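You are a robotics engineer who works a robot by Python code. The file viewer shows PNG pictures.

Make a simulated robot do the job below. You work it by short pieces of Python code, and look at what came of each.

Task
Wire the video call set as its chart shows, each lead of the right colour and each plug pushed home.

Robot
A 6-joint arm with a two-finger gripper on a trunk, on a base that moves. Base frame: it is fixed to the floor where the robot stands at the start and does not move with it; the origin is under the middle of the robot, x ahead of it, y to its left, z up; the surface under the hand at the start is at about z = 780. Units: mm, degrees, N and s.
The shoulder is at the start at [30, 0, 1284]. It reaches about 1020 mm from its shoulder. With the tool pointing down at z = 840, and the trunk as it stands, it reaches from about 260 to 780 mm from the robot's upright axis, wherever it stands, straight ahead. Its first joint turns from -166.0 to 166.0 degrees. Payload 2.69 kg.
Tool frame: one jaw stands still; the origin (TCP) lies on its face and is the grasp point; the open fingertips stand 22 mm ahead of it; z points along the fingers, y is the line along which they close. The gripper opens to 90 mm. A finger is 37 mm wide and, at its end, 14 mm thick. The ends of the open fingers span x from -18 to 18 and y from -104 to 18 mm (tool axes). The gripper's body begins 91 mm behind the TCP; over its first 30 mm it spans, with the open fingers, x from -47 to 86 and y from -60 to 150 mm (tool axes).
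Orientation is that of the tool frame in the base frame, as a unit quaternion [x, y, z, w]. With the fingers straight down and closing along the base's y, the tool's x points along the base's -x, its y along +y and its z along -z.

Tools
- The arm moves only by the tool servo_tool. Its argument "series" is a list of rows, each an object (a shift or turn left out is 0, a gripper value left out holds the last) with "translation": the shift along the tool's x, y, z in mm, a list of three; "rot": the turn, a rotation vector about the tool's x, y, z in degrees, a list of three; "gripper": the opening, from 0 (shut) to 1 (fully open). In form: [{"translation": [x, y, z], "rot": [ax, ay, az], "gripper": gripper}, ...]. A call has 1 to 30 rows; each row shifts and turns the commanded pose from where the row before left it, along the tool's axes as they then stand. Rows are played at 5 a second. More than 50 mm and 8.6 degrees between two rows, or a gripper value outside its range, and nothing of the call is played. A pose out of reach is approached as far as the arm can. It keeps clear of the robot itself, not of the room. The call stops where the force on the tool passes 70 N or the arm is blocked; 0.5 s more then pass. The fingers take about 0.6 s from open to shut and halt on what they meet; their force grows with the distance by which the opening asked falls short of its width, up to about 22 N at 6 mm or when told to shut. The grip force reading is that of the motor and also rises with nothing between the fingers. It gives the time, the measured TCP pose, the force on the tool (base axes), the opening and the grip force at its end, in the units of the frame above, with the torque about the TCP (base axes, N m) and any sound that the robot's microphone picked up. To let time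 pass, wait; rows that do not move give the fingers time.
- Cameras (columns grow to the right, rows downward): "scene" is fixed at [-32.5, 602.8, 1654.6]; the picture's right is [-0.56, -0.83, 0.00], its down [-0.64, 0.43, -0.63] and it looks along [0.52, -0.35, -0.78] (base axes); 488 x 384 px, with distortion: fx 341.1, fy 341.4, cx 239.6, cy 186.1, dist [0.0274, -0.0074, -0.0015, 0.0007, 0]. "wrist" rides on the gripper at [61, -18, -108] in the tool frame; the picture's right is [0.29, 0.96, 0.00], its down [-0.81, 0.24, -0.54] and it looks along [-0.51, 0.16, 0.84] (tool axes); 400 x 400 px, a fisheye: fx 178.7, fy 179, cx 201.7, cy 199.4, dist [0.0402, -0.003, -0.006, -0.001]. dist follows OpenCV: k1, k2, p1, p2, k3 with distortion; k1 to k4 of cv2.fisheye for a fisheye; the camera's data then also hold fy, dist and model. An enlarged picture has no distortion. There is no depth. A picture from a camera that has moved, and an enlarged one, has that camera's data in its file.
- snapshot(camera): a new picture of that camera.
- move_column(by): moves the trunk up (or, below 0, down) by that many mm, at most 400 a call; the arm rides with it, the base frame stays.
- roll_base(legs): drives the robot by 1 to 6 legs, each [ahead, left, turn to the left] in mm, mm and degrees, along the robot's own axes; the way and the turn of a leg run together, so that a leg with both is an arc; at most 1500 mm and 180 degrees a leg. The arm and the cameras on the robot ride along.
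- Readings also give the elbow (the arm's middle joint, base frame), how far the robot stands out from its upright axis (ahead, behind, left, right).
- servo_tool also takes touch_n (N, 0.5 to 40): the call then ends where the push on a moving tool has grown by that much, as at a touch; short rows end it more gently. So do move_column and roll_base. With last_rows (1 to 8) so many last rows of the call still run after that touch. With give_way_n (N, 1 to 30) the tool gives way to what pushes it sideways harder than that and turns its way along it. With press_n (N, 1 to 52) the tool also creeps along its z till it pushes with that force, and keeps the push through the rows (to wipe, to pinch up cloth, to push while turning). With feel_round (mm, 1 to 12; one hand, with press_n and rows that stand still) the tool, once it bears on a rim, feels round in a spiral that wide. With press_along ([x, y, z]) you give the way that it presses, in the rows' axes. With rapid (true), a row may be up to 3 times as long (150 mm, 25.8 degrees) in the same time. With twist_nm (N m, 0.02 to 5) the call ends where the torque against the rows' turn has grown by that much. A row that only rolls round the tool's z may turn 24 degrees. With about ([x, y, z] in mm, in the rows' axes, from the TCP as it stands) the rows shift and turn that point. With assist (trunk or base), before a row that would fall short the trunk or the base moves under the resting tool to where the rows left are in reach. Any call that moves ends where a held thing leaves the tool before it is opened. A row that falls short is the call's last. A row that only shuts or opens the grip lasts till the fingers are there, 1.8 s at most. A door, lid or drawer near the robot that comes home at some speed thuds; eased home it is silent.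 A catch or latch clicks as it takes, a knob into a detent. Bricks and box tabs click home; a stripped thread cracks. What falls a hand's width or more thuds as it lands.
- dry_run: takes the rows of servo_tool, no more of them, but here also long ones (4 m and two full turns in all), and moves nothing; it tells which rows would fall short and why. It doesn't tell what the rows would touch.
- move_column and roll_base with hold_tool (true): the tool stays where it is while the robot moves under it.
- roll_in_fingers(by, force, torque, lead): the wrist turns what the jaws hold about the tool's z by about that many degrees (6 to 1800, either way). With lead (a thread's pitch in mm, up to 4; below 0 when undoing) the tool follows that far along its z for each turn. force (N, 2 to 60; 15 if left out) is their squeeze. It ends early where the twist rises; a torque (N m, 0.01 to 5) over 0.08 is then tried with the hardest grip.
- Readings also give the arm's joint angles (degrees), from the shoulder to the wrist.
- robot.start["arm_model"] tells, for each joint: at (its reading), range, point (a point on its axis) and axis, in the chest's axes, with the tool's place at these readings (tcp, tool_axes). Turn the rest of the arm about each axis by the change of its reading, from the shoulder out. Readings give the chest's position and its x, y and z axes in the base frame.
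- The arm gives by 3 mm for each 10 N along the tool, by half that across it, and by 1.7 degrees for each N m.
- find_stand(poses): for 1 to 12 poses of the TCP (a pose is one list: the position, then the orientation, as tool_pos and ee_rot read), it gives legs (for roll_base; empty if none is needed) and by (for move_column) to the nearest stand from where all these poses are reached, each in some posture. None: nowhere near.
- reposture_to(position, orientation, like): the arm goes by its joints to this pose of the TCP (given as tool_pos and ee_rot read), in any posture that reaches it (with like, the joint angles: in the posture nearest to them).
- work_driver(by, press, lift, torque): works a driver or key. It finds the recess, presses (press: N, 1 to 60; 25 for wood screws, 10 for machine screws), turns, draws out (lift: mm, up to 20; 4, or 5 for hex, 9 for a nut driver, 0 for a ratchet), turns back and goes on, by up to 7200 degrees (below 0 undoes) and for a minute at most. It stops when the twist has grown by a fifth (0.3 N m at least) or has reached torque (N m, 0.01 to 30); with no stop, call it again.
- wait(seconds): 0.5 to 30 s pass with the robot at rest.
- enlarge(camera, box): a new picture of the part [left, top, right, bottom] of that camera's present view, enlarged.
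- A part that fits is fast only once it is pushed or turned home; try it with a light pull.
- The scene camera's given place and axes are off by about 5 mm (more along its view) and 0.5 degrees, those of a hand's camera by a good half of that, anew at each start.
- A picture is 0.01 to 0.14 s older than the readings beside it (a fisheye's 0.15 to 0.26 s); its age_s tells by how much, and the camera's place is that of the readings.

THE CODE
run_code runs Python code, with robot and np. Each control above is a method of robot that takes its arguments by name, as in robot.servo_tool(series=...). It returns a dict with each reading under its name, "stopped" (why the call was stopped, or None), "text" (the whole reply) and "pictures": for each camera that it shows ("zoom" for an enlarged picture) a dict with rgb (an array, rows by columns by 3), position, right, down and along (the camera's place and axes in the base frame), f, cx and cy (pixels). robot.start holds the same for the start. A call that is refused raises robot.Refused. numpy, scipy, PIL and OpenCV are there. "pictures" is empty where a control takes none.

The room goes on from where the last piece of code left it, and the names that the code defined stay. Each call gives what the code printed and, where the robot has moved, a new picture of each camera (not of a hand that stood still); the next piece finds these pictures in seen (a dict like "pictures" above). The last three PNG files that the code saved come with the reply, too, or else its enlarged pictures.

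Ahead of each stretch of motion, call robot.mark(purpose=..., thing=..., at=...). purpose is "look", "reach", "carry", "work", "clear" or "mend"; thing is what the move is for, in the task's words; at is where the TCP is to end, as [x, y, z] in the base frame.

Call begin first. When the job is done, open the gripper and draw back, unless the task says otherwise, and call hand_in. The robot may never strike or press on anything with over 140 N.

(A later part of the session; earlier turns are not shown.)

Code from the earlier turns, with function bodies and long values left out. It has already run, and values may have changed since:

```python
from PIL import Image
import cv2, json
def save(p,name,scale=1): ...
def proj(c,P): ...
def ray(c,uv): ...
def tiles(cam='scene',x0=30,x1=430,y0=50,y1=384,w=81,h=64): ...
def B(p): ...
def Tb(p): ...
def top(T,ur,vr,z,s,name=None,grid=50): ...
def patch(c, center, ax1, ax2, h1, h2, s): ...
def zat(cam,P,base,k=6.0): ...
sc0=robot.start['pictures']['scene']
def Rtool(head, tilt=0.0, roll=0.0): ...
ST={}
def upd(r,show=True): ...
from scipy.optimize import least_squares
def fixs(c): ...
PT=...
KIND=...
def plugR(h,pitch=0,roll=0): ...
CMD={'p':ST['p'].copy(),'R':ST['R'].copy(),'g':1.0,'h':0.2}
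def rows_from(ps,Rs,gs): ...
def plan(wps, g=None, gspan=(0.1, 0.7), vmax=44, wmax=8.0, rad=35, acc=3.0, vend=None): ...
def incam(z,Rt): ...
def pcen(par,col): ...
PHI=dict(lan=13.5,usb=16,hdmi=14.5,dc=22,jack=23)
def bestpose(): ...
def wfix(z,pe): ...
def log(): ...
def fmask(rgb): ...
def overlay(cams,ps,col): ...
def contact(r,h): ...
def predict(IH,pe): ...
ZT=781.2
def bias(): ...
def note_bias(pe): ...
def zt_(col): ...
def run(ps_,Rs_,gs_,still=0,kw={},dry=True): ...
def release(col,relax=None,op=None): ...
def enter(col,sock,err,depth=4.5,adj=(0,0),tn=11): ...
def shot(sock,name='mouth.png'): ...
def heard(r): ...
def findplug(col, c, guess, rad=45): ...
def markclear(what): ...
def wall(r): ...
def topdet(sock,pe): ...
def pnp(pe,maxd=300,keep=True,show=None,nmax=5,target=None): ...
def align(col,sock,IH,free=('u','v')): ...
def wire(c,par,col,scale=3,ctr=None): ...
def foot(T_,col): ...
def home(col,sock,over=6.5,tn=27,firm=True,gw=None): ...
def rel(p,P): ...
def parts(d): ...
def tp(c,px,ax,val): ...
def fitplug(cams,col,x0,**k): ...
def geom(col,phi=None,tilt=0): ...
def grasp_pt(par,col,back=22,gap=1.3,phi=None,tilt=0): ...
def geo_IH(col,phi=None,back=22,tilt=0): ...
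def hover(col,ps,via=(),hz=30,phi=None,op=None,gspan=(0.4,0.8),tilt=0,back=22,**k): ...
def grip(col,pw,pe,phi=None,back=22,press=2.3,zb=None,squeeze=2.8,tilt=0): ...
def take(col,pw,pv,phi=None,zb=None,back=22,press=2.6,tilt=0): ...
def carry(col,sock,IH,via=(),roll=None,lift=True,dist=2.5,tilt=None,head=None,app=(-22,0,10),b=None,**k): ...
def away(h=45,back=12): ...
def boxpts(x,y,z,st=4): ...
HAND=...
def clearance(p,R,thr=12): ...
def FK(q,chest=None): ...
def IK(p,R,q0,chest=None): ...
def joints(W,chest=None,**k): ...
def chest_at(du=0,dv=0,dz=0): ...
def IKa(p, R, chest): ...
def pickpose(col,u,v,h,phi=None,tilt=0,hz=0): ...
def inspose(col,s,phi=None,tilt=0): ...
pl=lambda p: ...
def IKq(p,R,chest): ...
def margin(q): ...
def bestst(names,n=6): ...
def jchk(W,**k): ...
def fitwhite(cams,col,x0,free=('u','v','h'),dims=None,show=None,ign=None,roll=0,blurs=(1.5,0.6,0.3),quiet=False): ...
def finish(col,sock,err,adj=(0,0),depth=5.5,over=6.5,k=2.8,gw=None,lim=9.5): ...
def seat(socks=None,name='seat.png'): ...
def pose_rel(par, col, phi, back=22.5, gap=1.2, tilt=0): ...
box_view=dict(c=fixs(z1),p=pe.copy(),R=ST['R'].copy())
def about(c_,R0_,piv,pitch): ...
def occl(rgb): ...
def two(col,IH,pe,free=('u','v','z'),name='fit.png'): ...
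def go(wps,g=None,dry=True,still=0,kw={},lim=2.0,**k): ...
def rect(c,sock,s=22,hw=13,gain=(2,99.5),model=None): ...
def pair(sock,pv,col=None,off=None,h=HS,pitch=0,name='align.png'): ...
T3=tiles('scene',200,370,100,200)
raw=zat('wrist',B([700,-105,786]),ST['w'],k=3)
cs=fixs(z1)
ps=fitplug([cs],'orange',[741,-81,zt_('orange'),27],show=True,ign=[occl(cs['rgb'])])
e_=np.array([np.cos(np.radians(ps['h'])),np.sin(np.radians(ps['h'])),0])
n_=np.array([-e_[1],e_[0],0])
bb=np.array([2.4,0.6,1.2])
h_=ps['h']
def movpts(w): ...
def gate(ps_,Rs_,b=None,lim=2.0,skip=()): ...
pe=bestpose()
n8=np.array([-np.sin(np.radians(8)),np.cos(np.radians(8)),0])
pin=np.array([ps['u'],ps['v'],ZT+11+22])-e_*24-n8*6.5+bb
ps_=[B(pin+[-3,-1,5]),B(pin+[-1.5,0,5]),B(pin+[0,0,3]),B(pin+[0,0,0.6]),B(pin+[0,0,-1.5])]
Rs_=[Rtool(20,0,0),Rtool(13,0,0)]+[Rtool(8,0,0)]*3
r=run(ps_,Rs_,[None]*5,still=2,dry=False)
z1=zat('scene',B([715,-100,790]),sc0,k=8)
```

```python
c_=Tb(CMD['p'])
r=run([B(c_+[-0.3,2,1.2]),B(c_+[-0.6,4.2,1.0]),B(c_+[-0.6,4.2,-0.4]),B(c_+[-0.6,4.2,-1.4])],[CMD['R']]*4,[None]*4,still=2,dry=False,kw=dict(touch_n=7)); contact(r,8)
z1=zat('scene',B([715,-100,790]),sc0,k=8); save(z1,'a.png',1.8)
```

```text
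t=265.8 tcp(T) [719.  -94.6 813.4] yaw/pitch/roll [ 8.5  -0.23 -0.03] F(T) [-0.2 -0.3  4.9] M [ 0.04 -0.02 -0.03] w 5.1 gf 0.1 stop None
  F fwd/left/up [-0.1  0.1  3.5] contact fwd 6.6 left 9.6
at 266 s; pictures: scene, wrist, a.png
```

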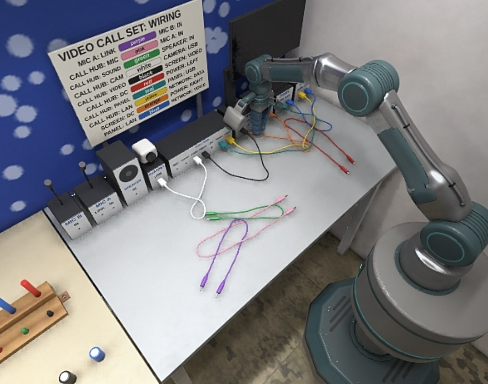

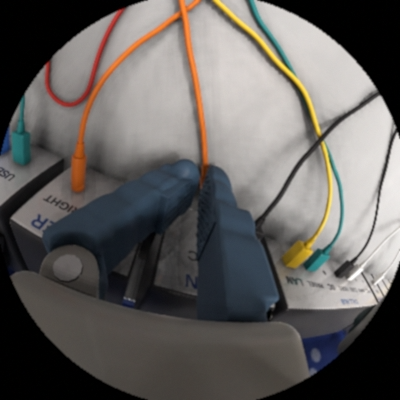

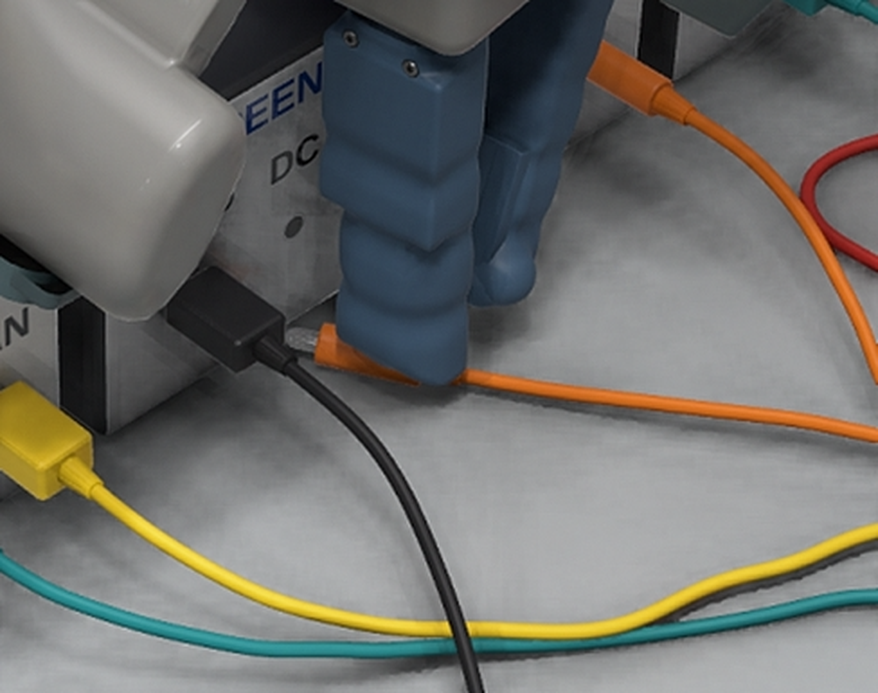

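```python
for dd in (50,60,70):
    p_=dict(u=ps['u']-e_[0]*dd,v=ps['v']-e_[1]*dd,h=ps['h']); print(dd,clearance(grasp_pt(p_,'orange',phi=33,back=22),Rtool(ps['h'],0,-33),20))
c_=Tb(CMD['p']); ss=[2,6,12,19,26,33,40,47,54,60,64,66]
r=run([B(c_-e_*s_+[0,0,-0.3]) for s_ in ss],[CMD['R']]*len(ss),[None]*len(ss),still=2); contact(r,8)
z1=zat('scene',B([690,-105,790]),sc0,k=8); save(z1,'a.png',1.8)
```

```text
50 [('fixed', 'table', -0.8), ('body', 'row0', 19.2), ('body', 'row1', 0.7), ('green', 'row1', 3.8), ('moving', 'table', -3.5), ('moving', 'row1', 13.2)]
60 [('fixed', 'table', -0.8), ('body', 'row0', 19.2), ('body', 'row1', 8.5), ('green', 'row1', 12.1), ('moving', 'table', -3.5)]
70 [('fixed', 'table', -0.8), ('body', 'row1', 17.4), ('moving', 'table', -3.5)]
t=268.7 tcp(T) [ 662.6 -125.8  812.5] yaw/pitch/roll [ 8.61 -0.13  0.1 ] F(T) [1.9 3.  5.4] M [ 0.05 -0.06 -0.03] w 5.1 gf 0.0 stop None
  F fwd/left/up [2.5 1.4 5.9] contact fwd 2.1 left 2.2
at 269 s; pictures: scene, wrist, a.png
```

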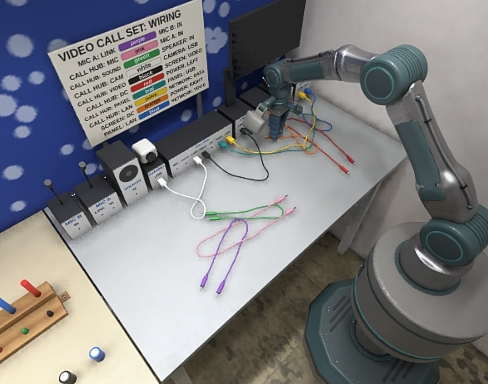

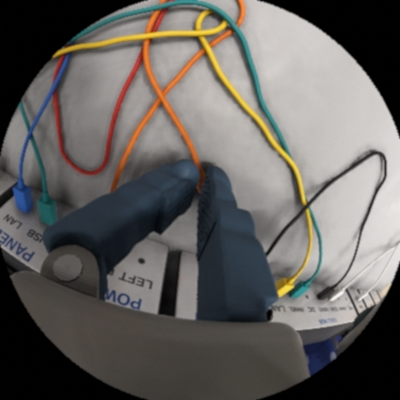

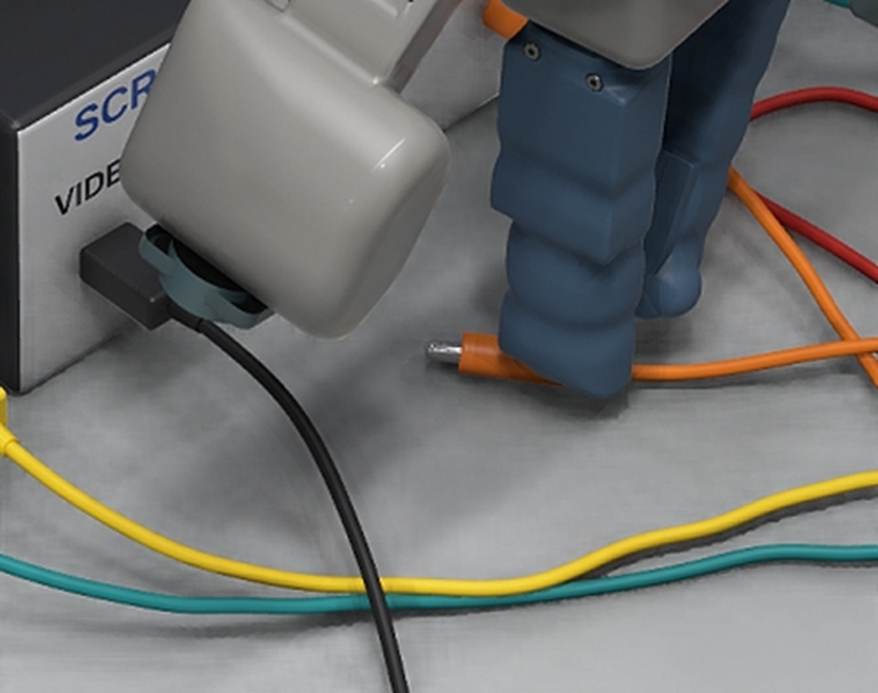

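```python
cs=fixs(z1); ps=fitplug([cs],'orange',[687,-106,zt_('orange'),32],show=True,ign=[occl(cs['rgb'])])
PHI['dc']=30; PHI['jack']=30; TW=dict(phi=30,tilt=0,back=20.5)
gp=grasp_pt(ps,'orange',**TW); print(clearance(gp,Rtool(ps['h'],0,-30),20))
robot.mark(purpose='reach',thing='second orange plug',at=[float(x) for x in B(gp)])
c_=Tb(CMD['p']); bb=np.array([2.0,0.8,1.0])
r=go([(c_+[0,0,12],10,0,-2),(gp+bb+[0,0,30],ps['h']-4,0,-24),(gp+bb+[0,0,20],ps['h'],0,-30)],g=18/90,gspan=(0.3,0.8),still=1,rad=12)
pe=bestpose(); note_bias(pe); pv=pnp(pe,nmax=3,keep=False); print(Tb(pe).round(1),Tb(pv).round(1))
cw=wfix(zat('wrist',pcen(ps,'orange'),ST['w'],k=4),pv); cs=fixs(zat('scene',pcen(ps,'orange'),sc0,k=8))
qs=fitplug([cs],'orange',[ps['u'],ps['v'],ps['z'],ps['h']],show=True,ign=[occl(cs['rgb'])])
try: qw=fitplug([cw],'orange',[qs['u'],qs['v'],qs['z'],qs['h']],show=True,ign=[fmask(cw['rgb'])]); im=qw['im']
except Exception as e: print(e); im=overlay([cw],[p@plugR(qs['h']).T+B([qs['u'],qs['v'],qs['z']]) for p in parts(PT['dc'])],'orange')
Image.fromarray(np.hstack([im,qs['im']])).resize((1350,675),Image.LANCZOS).save('fit.png')
```

```text
orange {'u': 686.14, 'v': -108.3, 'h': 37.44, 'rms': 0.04}
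[('fixed', 'table', -0.8), ('body', 'row1', -1.2), ('green', 'row1', 9.1), ('moving', 'table', -2.0), ('moving', 'row1', 9.4)]
t=271.9 tcp(T) [ 668.4 -122.5  817.2] yaw/pitch/roll [37.72 -0.07 30.13] F(T) [-0.6 -0.2 -0.3] M [ 0.   -0.04 -0.02] w 18.2 gf 0.0 stop None
  bias [3.5 2.7 3.9] mean [2.6 1.5 2.1]
  pnp ['S_DC'] shift [0.63 0.38 1.24] rot [ 0.05 -0.04 -0.01] cost 2.5
[ 668.2 -122.5  816.6] [ 669. -122.  818.]
orange {'u': 687.79, 'v': -105.33, 'h': 45.39, 'rms': 0.04}
orange {'u': 689.4, 'v': -106.71, 'h': 44.73, 'rms': 0.03}
at 272 s; pictures: scene, wrist, fit.png
```

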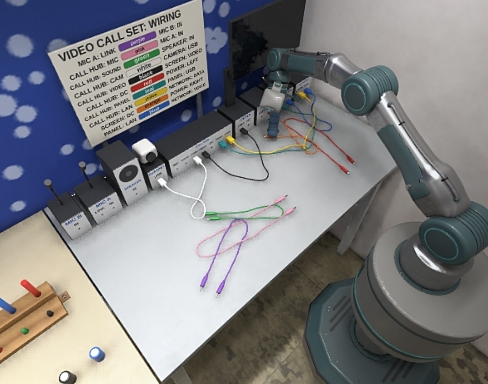

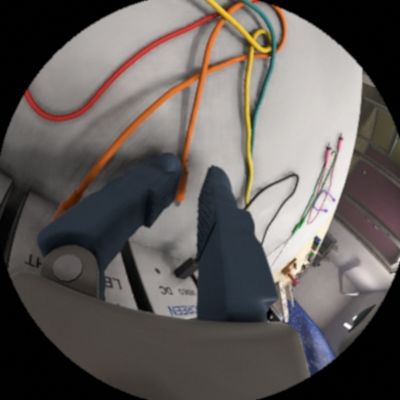

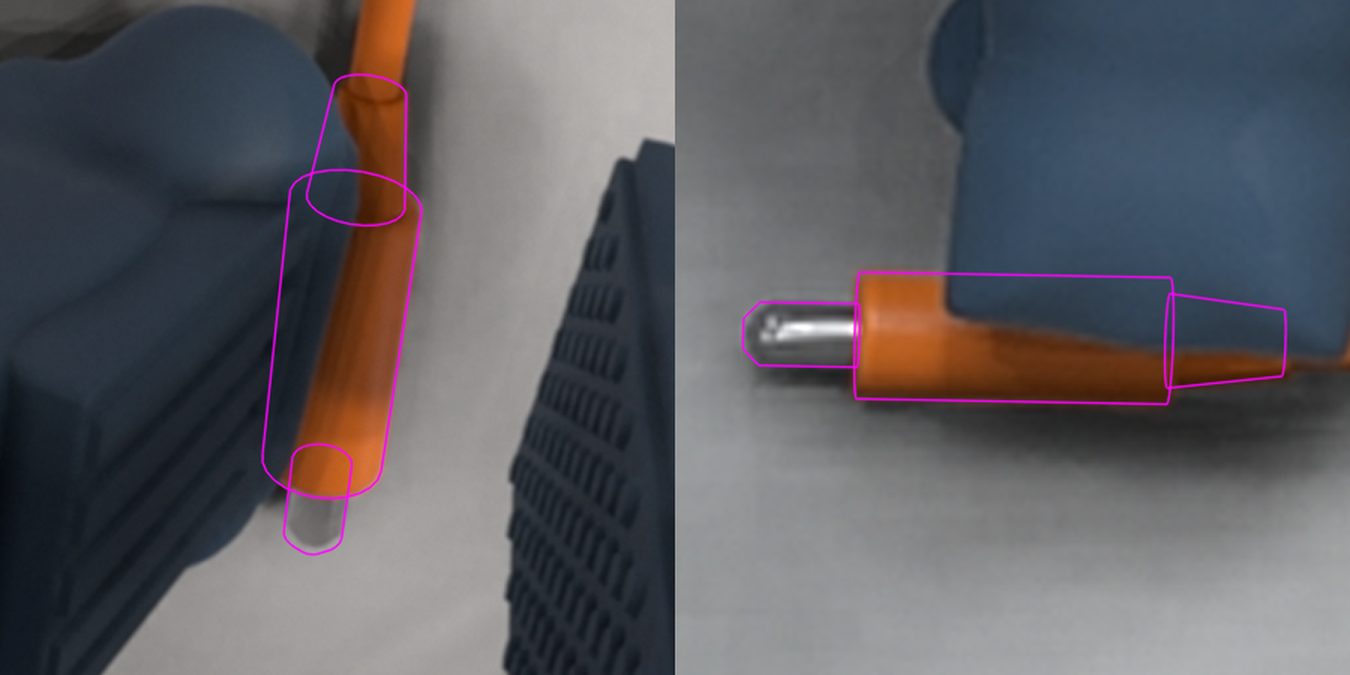

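```python
def roundgrip(col,T_,an,w0,press=2.0,wc=7.5,first=10):
    # T_: commanded TCP at which both tips touch the table at the closed width; the moving tip is lower while it is open
    zc=lambda w: 0.56*(w-wc); z1=zc(w0)
    ps_,Rs_,gs_,Q=plan([(T_+[0,0,z1+first],*an),(T_+[0,0,z1+0.3],*an)],vmax=13,acc=2,rad=6)
    n=max(1,int((w0-wc)/3.05)); ws=np.linspace(w0,wc,n+1)[1:]
    ps_+=[B(T_+[0,0,z1-press*0.7])]; gs_+=[None]
    for w in ws: ps_+=[B(T_+[0,0,zc(w)-press])]*2; gs_+=[w/90,None]
    Rs_+=[Rs_[-1]]*(len(ps_)-len(Rs_)); gate(ps_,Rs_,b=T_-ST['gp'],lim=1.5)
    r=run(ps_,Rs_,gs_,still=2); CMD.update(h=an[0],tilt=an[1],roll=an[2]); contact(r,an[0]); return r
for h_ in (25,28,31):
    g_=grasp_pt(dict(u=qw['u'],v=qw['v'],h=h_),'orange',gap=1.2,**TW); print(h_,g_.round(1),clearance(g_+[0,0,-0.5],Rtool(h_,0,-30),15))
h_=28; gp=grasp_pt(dict(u=qw['u'],v=qw['v'],h=h_),'orange',gap=1.0,**TW); ST['gp']=gp
T_=Tb(CMD['p'])+gp-Tb(pv); T_[2]=gp[2]+3.6
r=roundgrip('orange',T_,(h_,0,-30),18.2,first=8)
pe=bestpose(); log(); IH=geo_IH('orange',30,20.5); print(IH[0].round(1))
q=two('orange',IH,pe,free=('u','v','h'))
```

```text
25 [ 670.7 -115.2  799.5] [('fixed', 'table', -1.2), ('body', 'row1', 13.7), ('green', 'row1', 14.2), ('moving', 'table', -2.5)]
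28 [ 671.2 -116.2  799.5] [('fixed', 'table', -1.2), ('body', 'row1', 8.8), ('green', 'row1', 12.0), ('moving', 'table', -2.5)]
31 [ 671.7 -117.1  799.5] [('fixed', 'table', -1.2), ('body', 'row1', 4.1), ('green', 'row1', 9.8), ('moving', 'table', -2.5)]
t=274.5 tcp(T) [ 673.3 -116.3  801. ] yaw/pitch/roll [2.846e+01 2.000e-02 3.010e+01] F(T) [ 1.2 -1.6  5.2] M [-0.03 -0.05  0.04] w 7.1 gf 0.1 stop None
  F fwd/left/up [ 0.1 -1.   5.1] contact fwd 5.3 left -4.8
  cmd [ 674.1 -114.1  801.1] read [ 673.3 -116.3  801. ] cam [ 673.8 -118.1  801. ]
[-20.5  -5.1  11.6]
orange {'u': 691.75, 'v': -106.47, 'h': 33.61, 'rms': 0.12}
  predicted {'u': 690.89, 'v': -106.15, 'z': 788.39, 'h': 28.46, 'pitch': 0.02, 'roll': 0.4} 
  in tool [-21.1  -5.7  11.3]
at 275 s; pictures: scene, wrist, fit.png
```

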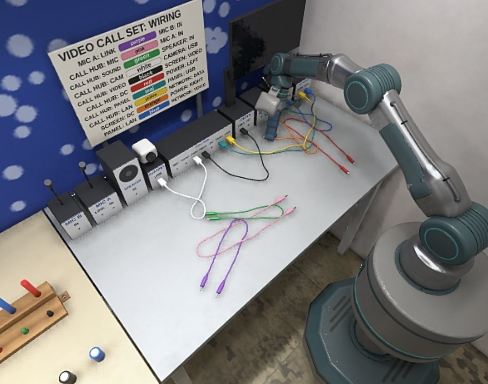

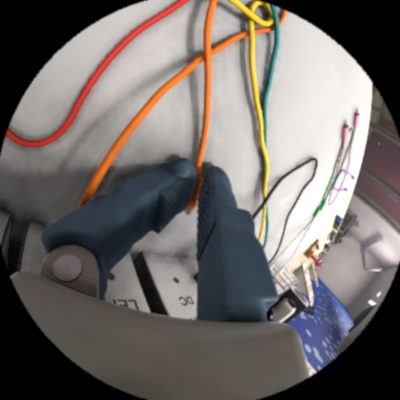

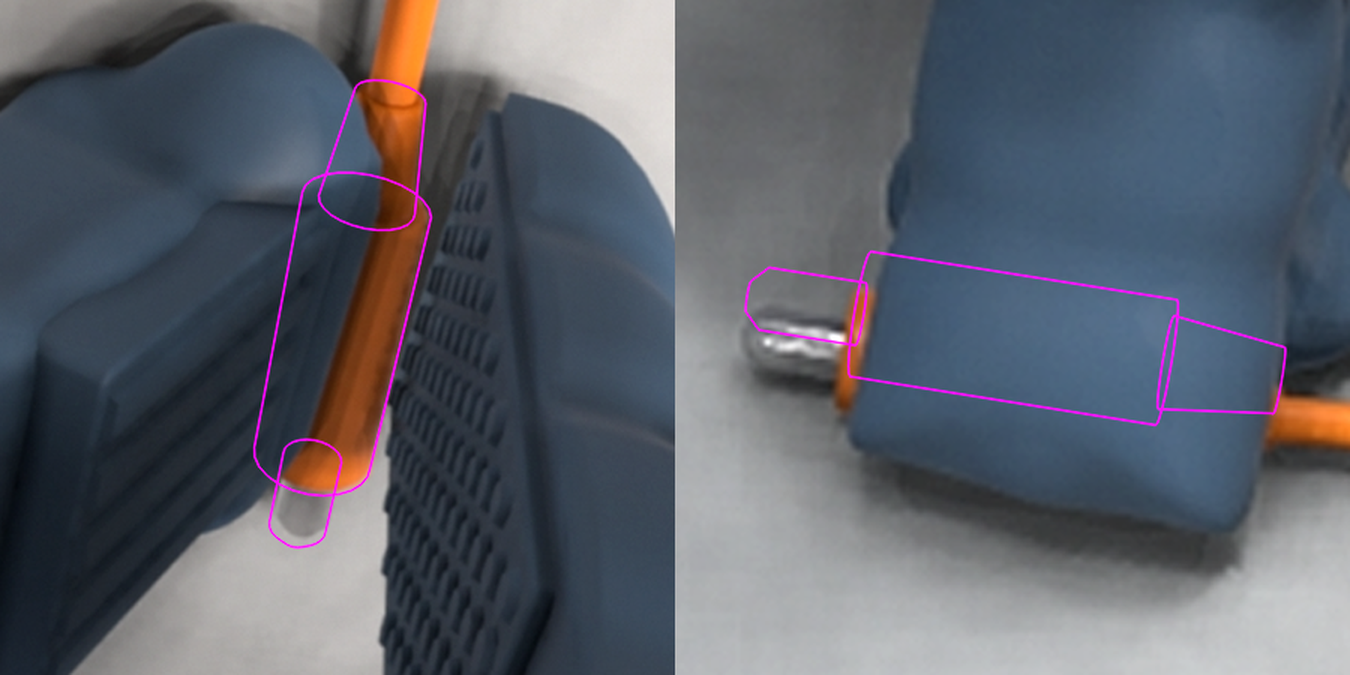

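```python
c_=Tb(CMD['p']); n_=np.array([-np.sin(np.radians(28)),np.cos(np.radians(28)),0])
r=run([B(c_-n_*0.7+[0,0,-1.3]),B(c_-n_*0.7+[0,0,-1.3]),B(c_-n_*0.7+[0,0,-1.3])],[Rtool(28,0,-32)]*3,[None,None,0.0],still=2,dry=False); CMD['roll']=-32; contact(r,28)
pe=bestpose(); log(); IH=geo_IH('orange',32,21); print(IH[0].round(1))
p=predict(IH,pe); cw=wfix(zat('wrist',pcen(p,'orange'),ST['w'],k=4.5),pe); cs=fixs(zat('scene',pcen(p,'orange'),sc0,k=10))
mdl=[q_@plugR(p['h'],p['pitch']).T+B([p['u'],p['v'],p['z']]) for q_ in parts(PT['dc'])]
Image.fromarray(np.clip(overlay([cw,cs],mdl,'orange')*1.2,0,255).astype(np.uint8)).resize((1350,675),Image.LANCZOS).save('fit.png')
```

```text
t=276.1 tcp(T) [ 672.7 -116.7  800.1] yaw/pitch/roll [28.33 -0.17 31.92] F(T) [0.  0.  1.9] M [ 0.04  0.02 -0.03] w 0.0 gf 16.0 stop stopped in row 5: the held thing left the tool; the commanded pose is now the measured one
!! STOPPED
  F fwd/left/up [-0.4  0.9  5.9] contact fwd 1.5 left 5.3
  cmd [ 675.3 -115.2  802.2] read [ 672.7 -116.7  800.1] cam [ 674.4 -117.2  799.1]
[-21.   -5.1  11.2]
at 276 s; pictures: scene, wrist, fit.png
```

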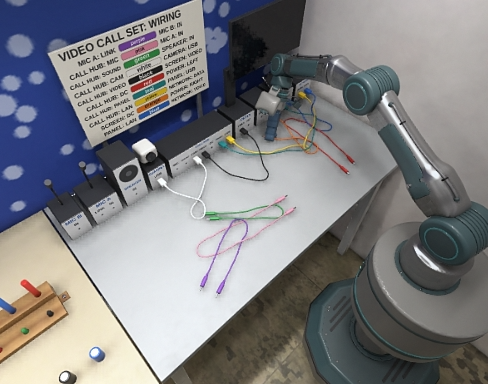

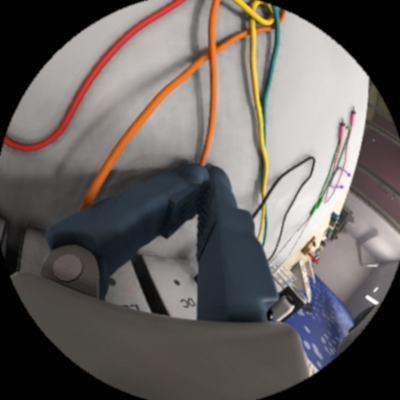

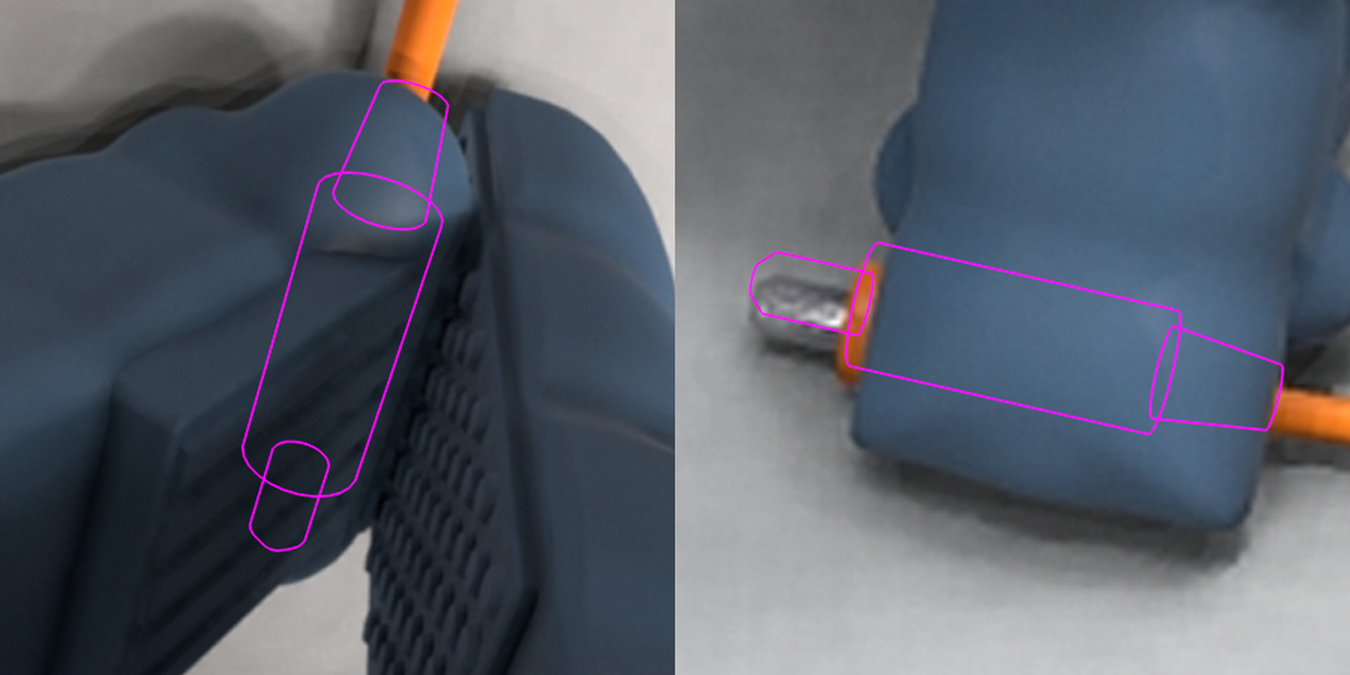

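```python
zq=zat('scene',B([775,-15,870]),sc0,k=10); cq=fixs(zq)
im,_=patch(cq,B([785,-15,870]),B([0,-1,0]),B([1,0,0]),40,45,8); im=np.ascontiguousarray(np.clip(im*2.0,0,255).astype(np.uint8))
for k in range(-50,26,5): x=int((25-k)*8); cv2.line(im,(x,0),(x,12),(255,0,0),1); cv2.putText(im,str(k),(x-10,26),0,0.4,(255,255,0),1)
for k in range(745,830,10): y=int((830-k)*8); cv2.line(im,(0,y),(12,y),(255,0,0),1); cv2.putText(im,str(k),(14,y+4),0,0.4,(255,255,0),1)
Image.fromarray(im).save('b.png')
robot.mark(purpose='mend',thing='second orange plug, grip it anew',at=[float(x) for x in ST['p']])
c_=Tb(CMD['p']); st=[(2.2,9.6),(2.0,None),(0.2,None),(-1.9,6.5),(-2.3,None),(-2.3,None),(-2.3,3.4)]
r=run([B(c_+[0,0,z_]) for z_,g_ in st],[Rtool(28,0,-33)]*len(st),[None if g_ is None else g_/90 for z_,g_ in st],still=2,dry=False); CMD['roll']=-33; contact(r,28)
def look(col,IH,pe=None,name='fit.png'):
    pe=bestpose() if pe is None else pe; p=predict(IH,pe); cw=wfix(zat('wrist',pcen(p,col),ST['w'],k=4.5),pe); cs=fixs(zat('scene',pcen(p,col),sc0,k=10))
    mdl=[q_@plugR(p['h'],p['pitch']).T+B([p['u'],p['v'],p['z']]) for q_ in parts(PT[KIND[col]])]
    Image.fromarray(np.clip(overlay([cw,cs],mdl,col)*1.2,0,255).astype(np.uint8)).resize((1350,675),Image.LANCZOS).save(name); print('  model',{k_:round(float(v),1) for k_,v in p.items()}); return pe
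IH=geo_IH('orange',33,21); pe=look('orange',IH); log()
```

```text
t=277.9 tcp(T) [ 672.4 -117.2  801.6] yaw/pitch/roll [28.12 -0.11 34.92] F(T) [ 1.5 -0.6  9.1] M [-0.03 -0.03  0.  ] w 0.0 gf 0.1 stop None
  F fwd/left/up [ 0.8 -1.4  9.6] contact fwd -1.2 left -1.3
  model {'u': 691.2, 'v': -105.6, 'z': 788.5, 'h': 28.1, 'pitch': -0.1, 'roll': 2.2}
  cmd [ 675.3 -115.2  799.9] read [ 672.4 -117.2  801.6] cam [ 674.9 -117.6  799.1]
at 278 s; pictures: scene, wrist, b.png, fit.png
```

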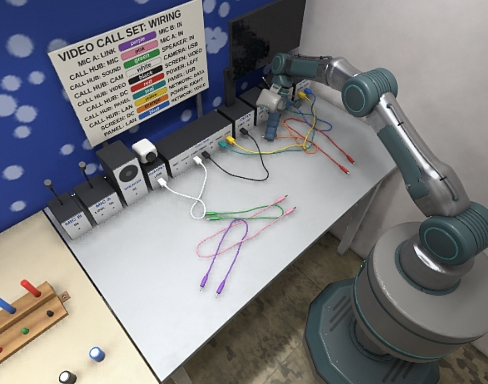

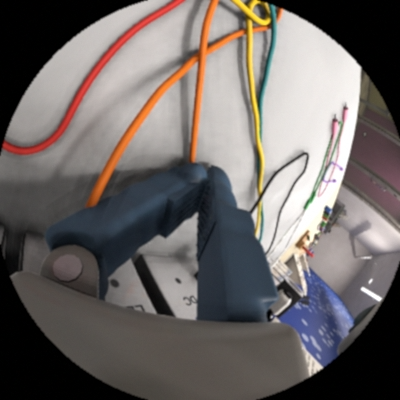

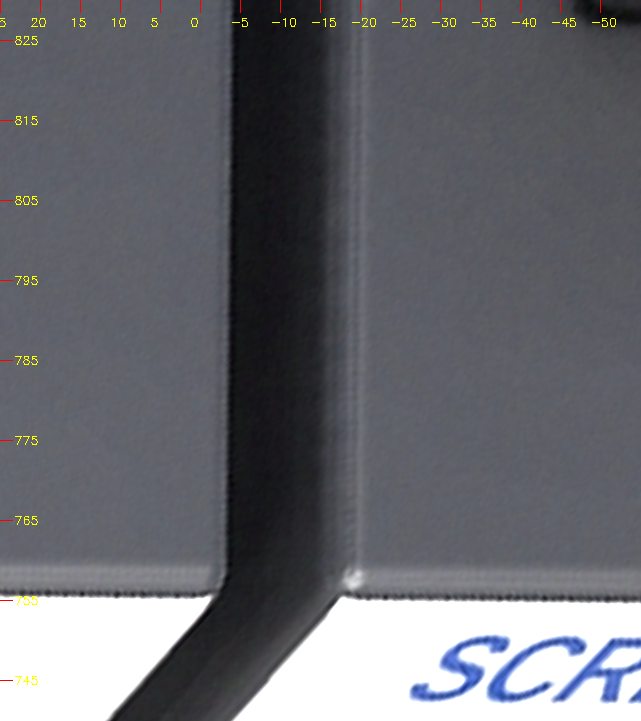

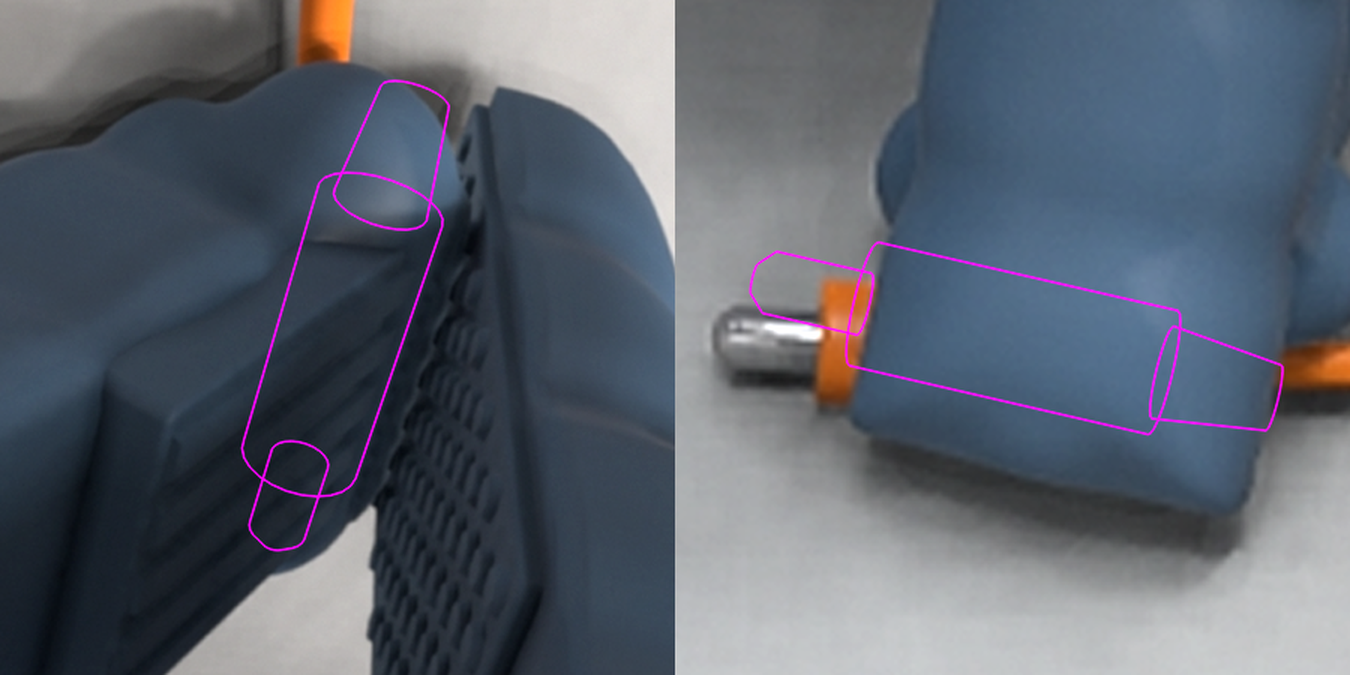

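```python
def run(ps_,Rs_,gs_,still=0,kw={},dry=True):
    rows=rows_from(ps_,Rs_,gs_)+[{} for _ in range(still)]
    if dry:
        t=robot.dry_run(series=rows[:30])['text']
        if 'every row is in reach' not in t: print('DRY:',t); raise RuntimeError('dry')
    for i in range(0,len(rows),30):
        r=robot.servo_tool(series=rows[i:i+30],**kw)
        if r['stopped']: break
    upd(r)
    gg=[g for g in gs_ if g is not None]
    if gg: CMD['g']=gg[-1]
    if r['stopped']:
        CMD['p']=ST['p']+B(bias()); CMD['R']=ST['R'].copy(); print('!! STOPPED')
    else: CMD.update(p=ps_[-1],R=Rs_[-1])
    return r
CMD['R']=Rtool(28,0,-34.9); c_=Tb(CMD['p']); z0=802.0   # commanded height at which both tips touch when closed
st=[(z0+4.5,None),(z0+7.5,18.6),(z0+7.0,None),(z0+5.2,None),(z0+3.1,15.5),(z0+3.1,None),(z0+1.3,12.4),(z0+1.3,None),(z0-0.6,9.3),(z0-0.6,None),(z0-2.6,6.2),(z0-2.6,None)]
xy=c_[:2]+np.array([0.9,0.5])
r=run([B([xy[0],xy[1],z_]) for z_,g_ in st],[Rtool(28,0,-33)]*len(st),[None if g_ is None else g_/90 for z_,g_ in st],still=2,dry=False); CMD['roll']=-33; contact(r,28)
IH=geo_IH('orange',33,21.5); pe=look('orange',IH); log()
```

```text
t=280.8 tcp(T) [ 672.1 -116.6  801.2] yaw/pitch/roll [28.31 -0.25 33.27] F(T) [-0.1 -1.7  9.1] M [ 0.06 -0.04  0.07] w 4.9 gf 0.3 stop None
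  F fwd/left/up [-0.5 -1.8  9.5] contact fwd 8.1 left 7.9
  model {'u': 690.9, 'v': -105.0, 'z': 789.0, 'h': 28.3, 'pitch': -0.2, 'roll': 0.6}
  cmd [ 676.2 -114.7  799.4] read [ 672.1 -116.6  801.2] cam [ 673.4 -116.8  800.4]
at 281 s; pictures: scene, wrist, fit.png
```

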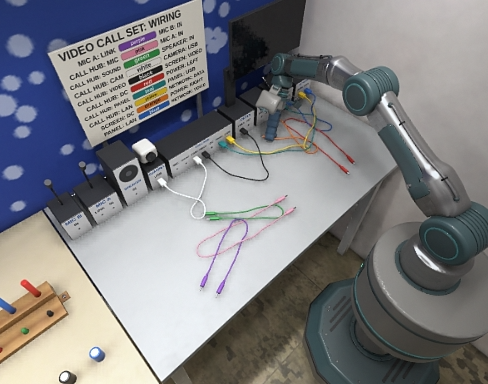

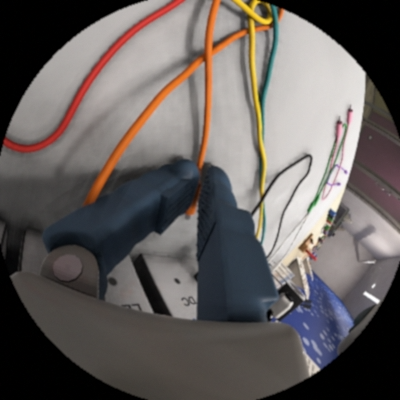

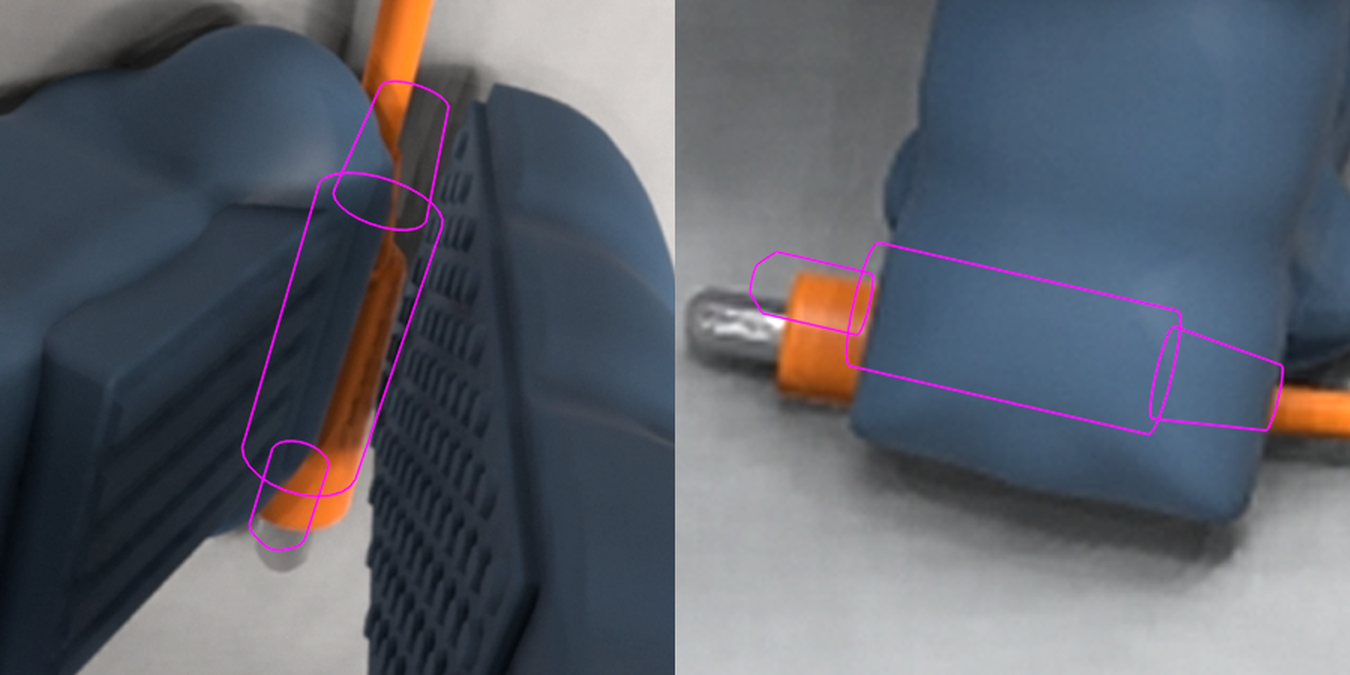

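```python
r=upd(robot.servo_tool(series=[{'gripper':3.1/90},{},{}])); CMD['g']=3.1/90; contact(r,28)
IH=(np.array([-27,-4.8,12.3]),IH[1]); pe=look('orange',IH); log()
```

```text
t=282.2 tcp(T) [ 674.2 -117.4  804.8] yaw/pitch/roll [28.49 -0.15 32.42] F(T) [1.3 0.2 2.3] M [-0.04 -0.03  0.01] w 3.0 gf 0.0 stop stopped in row 3: the held thing left the tool; the commanded pose is now the measured one
  F fwd/left/up [-0.4 -1.6 10.4] contact fwd 2.2 left -1.3
  model {'u': 697.4, 'v': -102.1, 'z': 791.0, 'h': 28.5, 'pitch': -0.1, 'roll': -0.3}
  cmd [ 676.2 -114.7  799.4] read [ 674.2 -117.4  804.8] cam [ 675.5 -117.1  803. ]
at 282 s; pictures: scene, wrist, fit.png
```

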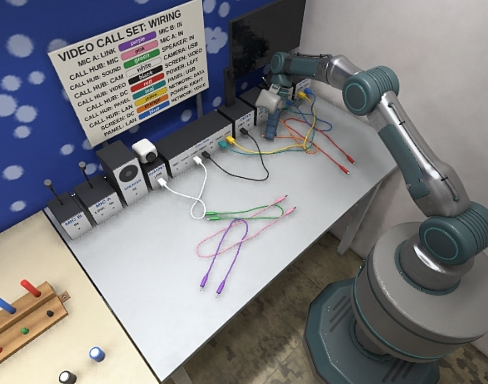

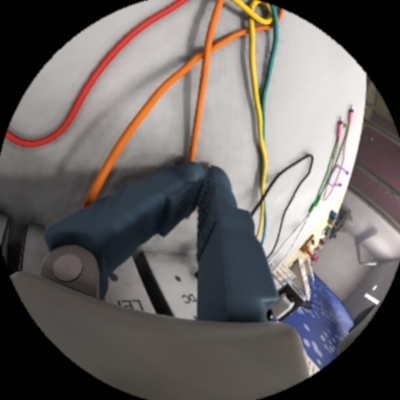

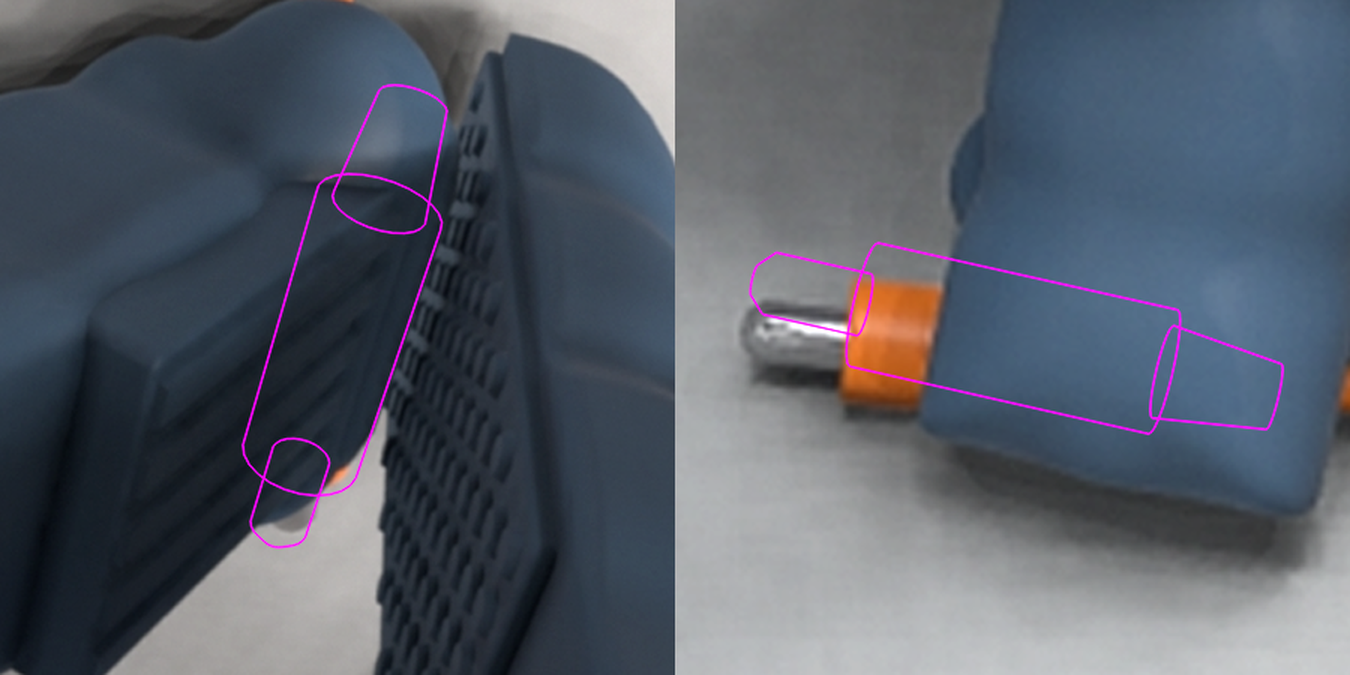

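```python
CMD['p']=ST['p']+B(bias()); CMD['R']=ST['R'].copy(); CMD.update(h=28.5,roll=-32.4)
raw=zat('wrist',ST['p']+ST['R']@np.array([5,-10,2]),ST['w'],k=5); ct=incam(raw,ST['R'])
im=np.array(Image.fromarray(np.clip(raw['rgb']*1.6,0,255).astype(np.uint8)).resize((1000,1000),Image.LANCZOS))
for k in range(0,400,20): cv2.line(im,(int(k*2.5),0),(int(k*2.5),8),(255,0,0),1); cv2.putText(im,str(k),(int(k*2.5)-10,22),0,0.4,(255,0,0),1); cv2.line(im,(0,int(k*2.5)),(8,int(k*2.5)),(255,0,0),1); cv2.putText(im,str(k),(10,int(k*2.5)+4),0,0.4,(255,0,0),1)
m=fmask(raw['rgb']); f=cv2.GaussianBlur(raw['rgb'].astype(np.float32),(0,0),0.8); bl=(f[...,2]-f[...,0])/(f[...,2]+8)>0.12
top_=np.array([(x,np.nonzero(bl[:,x])[0].min()) for x in range(0,400,3) if bl[:,x].any()]); print(top_[::2].tolist())
Image.fromarray(im).save('a.png'); save({'rgb':np.clip(box_view['c']['rgb']*1.5,0,255).astype(np.uint8)},'b.png',2.5)
print(ct['position'],ct['f'])
```

```text
[[0, 168], [6, 165], [12, 163], [18, 160], [24, 158], [30, 156], [36, 154], [42, 153], [48, 152], [54, 152], [60, 151], [66, 148], [72, 143], [78, 138], [84, 134], [90, 131], [96, 128], [102, 126], [108, 125], [114, 125], [120, 125], [126, 127], [132, 127], [138, 127], [144, 124], [150, 121], [156, 117], [162, 113], [168, 110], [174, 108], [180, 106], [186, 107], [192, 107], [198, 107], [204, 108], [210, 109], [216, 109], [222, 111], [228, 114], [234, 117], [240, 122], [246, 127], [252, 135], [258, 145], [264, 165], [270, 172], [276, 154], [282, 139], [288, 134], [294, 131], [300, 125], [306, 126], [312, 128], [318, 130], [324, 132], [330, 134], [336, 137], [342, 140], [348, 144], [354, 149], [360, 155], [366, 163], [372, 172], [378, 183], [384, 196], [390, 213], [396, 253]]
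[  61.90260503  -19.50093396 -109.75023706] 851.4
at 282 s; pictures: a.png, b.png
```

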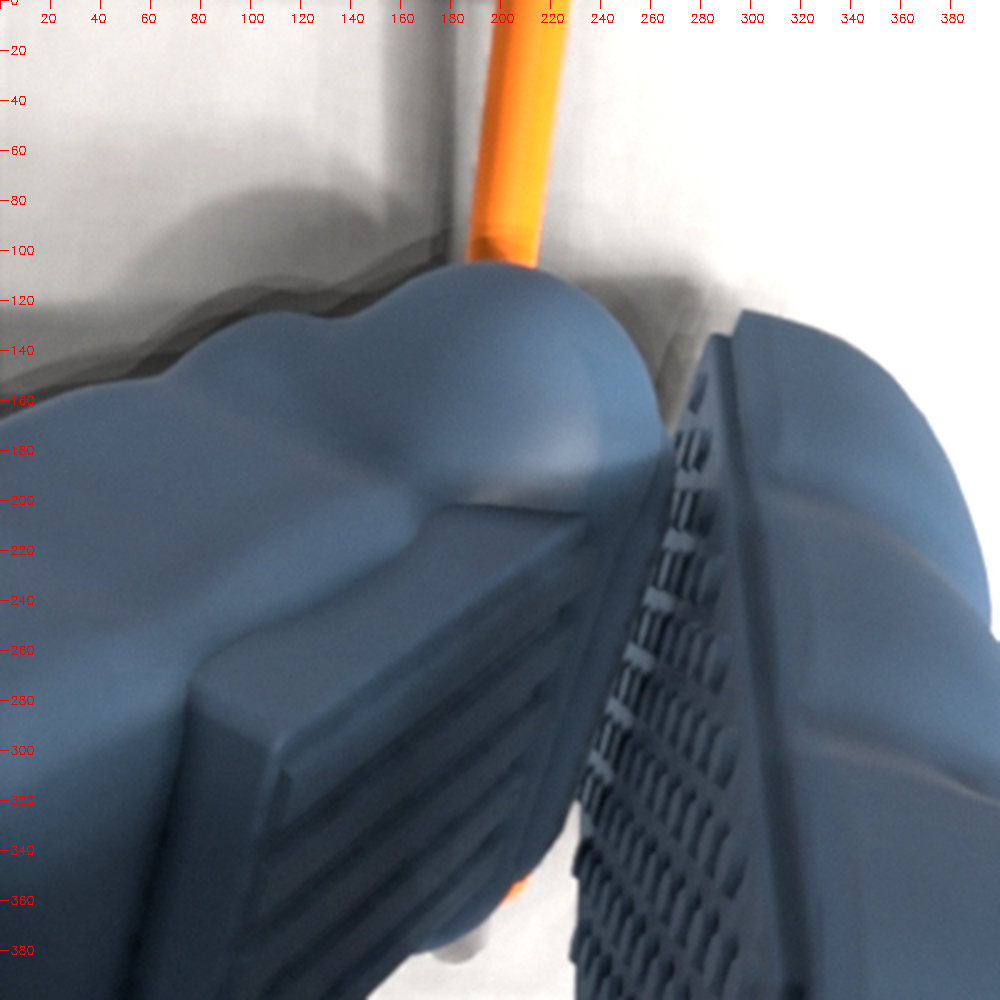

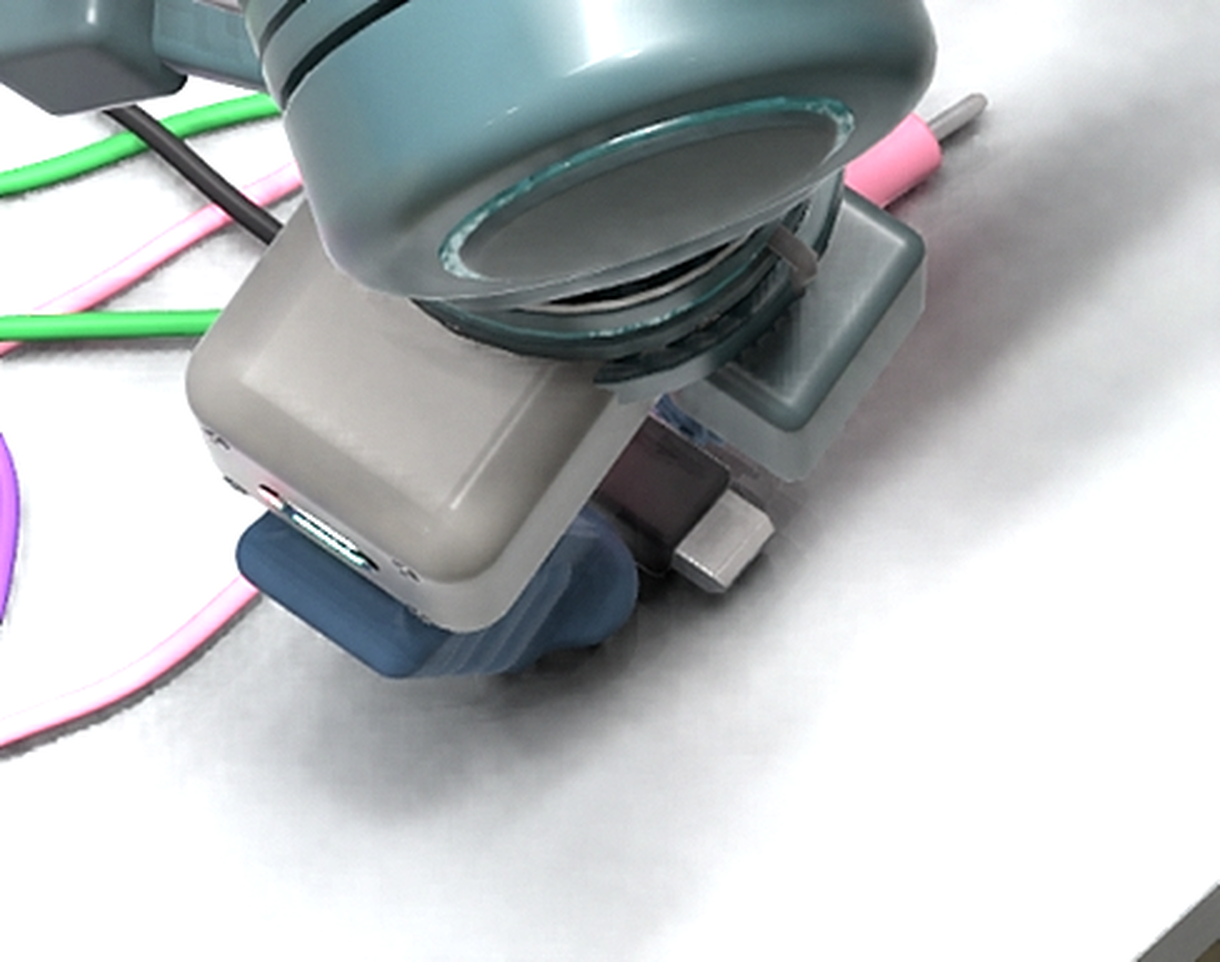

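```python
rear=[(156,117),(168,110),(180,106.5),(198,105.3),(216,108),(228,114),(240,122),(252,135),(258,145),(263,163)]
frontp=[(230,324),(222,339),(208,352),(190,368),(170,379)]; side=[(268,180),(256,235),(244,280),(234,315)]
o=ct['position']; dr=[ray(ct,np.array(p,float)) for p in rear]; df=[ray(ct,np.array(p,float)) for p in frontp]; ds=[ray(ct,np.array(p,float)) for p in side]
def dist(C,d): return np.linalg.norm(np.cross(C-o,d))
for xc in (7,8.5,10,12,14):
    s=least_squares(lambda x:[dist(np.array([xc,x[0],x[1]]),d)-x[2] for d in dr],[-13,0,9]); y,z,rr=s.x
    print('xc',xc,'y z r',s.x.round(1),'res',np.abs(s.fun).max().round(2),'front',[round(dist(np.array([-xc,y,z]),d)-rr,1) for d in df],'side',[round(abs(np.dot(np.array([0,y,z])-o,np.cross(d,[1,0,0])/np.linalg.norm(np.cross(d,[1,0,0]))))-rr,1) for d in ds])
    c=box_view['c']; Cf=box_view['p']+box_view['R']@np.array([-xc,y-15.3,z+2.5]); print('    in scene view at',(proj(c,Cf)*2.5).round(0),'radius px',round(2.5*c['f']*rr/np.linalg.norm(Cf-c['position'])))
for nm,p in dict(tip_corner=(297,124),pad_corner=(285,134),pad_front_tip=(231,322)).items():
    d=ray(ct,np.array(p,float)); print(nm,[ (o+d*(x_-o[0])/d[0]).round(1) for x_ in ((18.5,17,15) if 'front' not in nm else (-18.5,-17,-15))])
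```

```text
xc 7 y z r [-11.7   8.9  10.5] res 0.06 front [np.float64(4.2), np.float64(5.5), np.float64(6.5), np.float64(8.3), np.float64(9.8)] side [np.float64(0.2), np.float64(1.2), np.float64(1.7), np.float64(2.0)]
    in scene view at [549. 555.] radius px 69
xc 8.5 y z r [-11.9   5.7  10.2] res 0.06 front [np.float64(2.8), np.float64(3.7), np.float64(4.2), np.float64(5.7), np.float64(7.0)] side [np.float64(0.2), np.float64(1.1), np.float64(1.6), np.float64(1.9)]
    in scene view at [555. 558.] radius px 68
xc 10 y z r [-12.2   2.5   9.9] res 0.06 front [np.float64(1.9), np.float64(2.2), np.float64(2.3), np.float64(3.2), np.float64(4.3)] side [np.float64(0.2), np.float64(1.1), np.float64(1.6), np.float64(1.9)]
    in scene view at [562. 560.] radius px 66
xc 12 y z r [-12.4  -1.9   9.5] res 0.05 front [np.float64(1.9), np.float64(1.3), np.float64(0.4), np.float64(0.3), np.float64(0.7)] side [np.float64(0.2), np.float64(1.1), np.float64(1.5), np.float64(1.8)]
    in scene view at [571. 563.] radius px 64
xc 14 y z r [-12.7  -6.2   9.1] res 0.05 front [np.float64(3.2), np.float64(1.8), np.float64(-0.1), np.float64(-1.6), np.float64(-2.4)] side [np.float64(0.2), np.float64(1.0), np.float64(1.5), np.float64(1.7)]
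    in scene view at [579. 567.] radius px 62
tip_corner [array([18.5,  0.8, 10.9]), array([17. ,  1.5, 15. ]), array([15. ,  2.5, 20.6])]
pad_corner [array([18.5, -1.2,  5.5]), array([17. , -0.6,  9.5]), array([15. ,  0.2, 14.8])]
pad_front_tip [array([-18.5,   1. ,  10.3]), array([-17. ,   0.7,   8.1]), array([-15. ,   0.2,   5.1])]
at 282 s; pictures: none, as the robot has not moved
```

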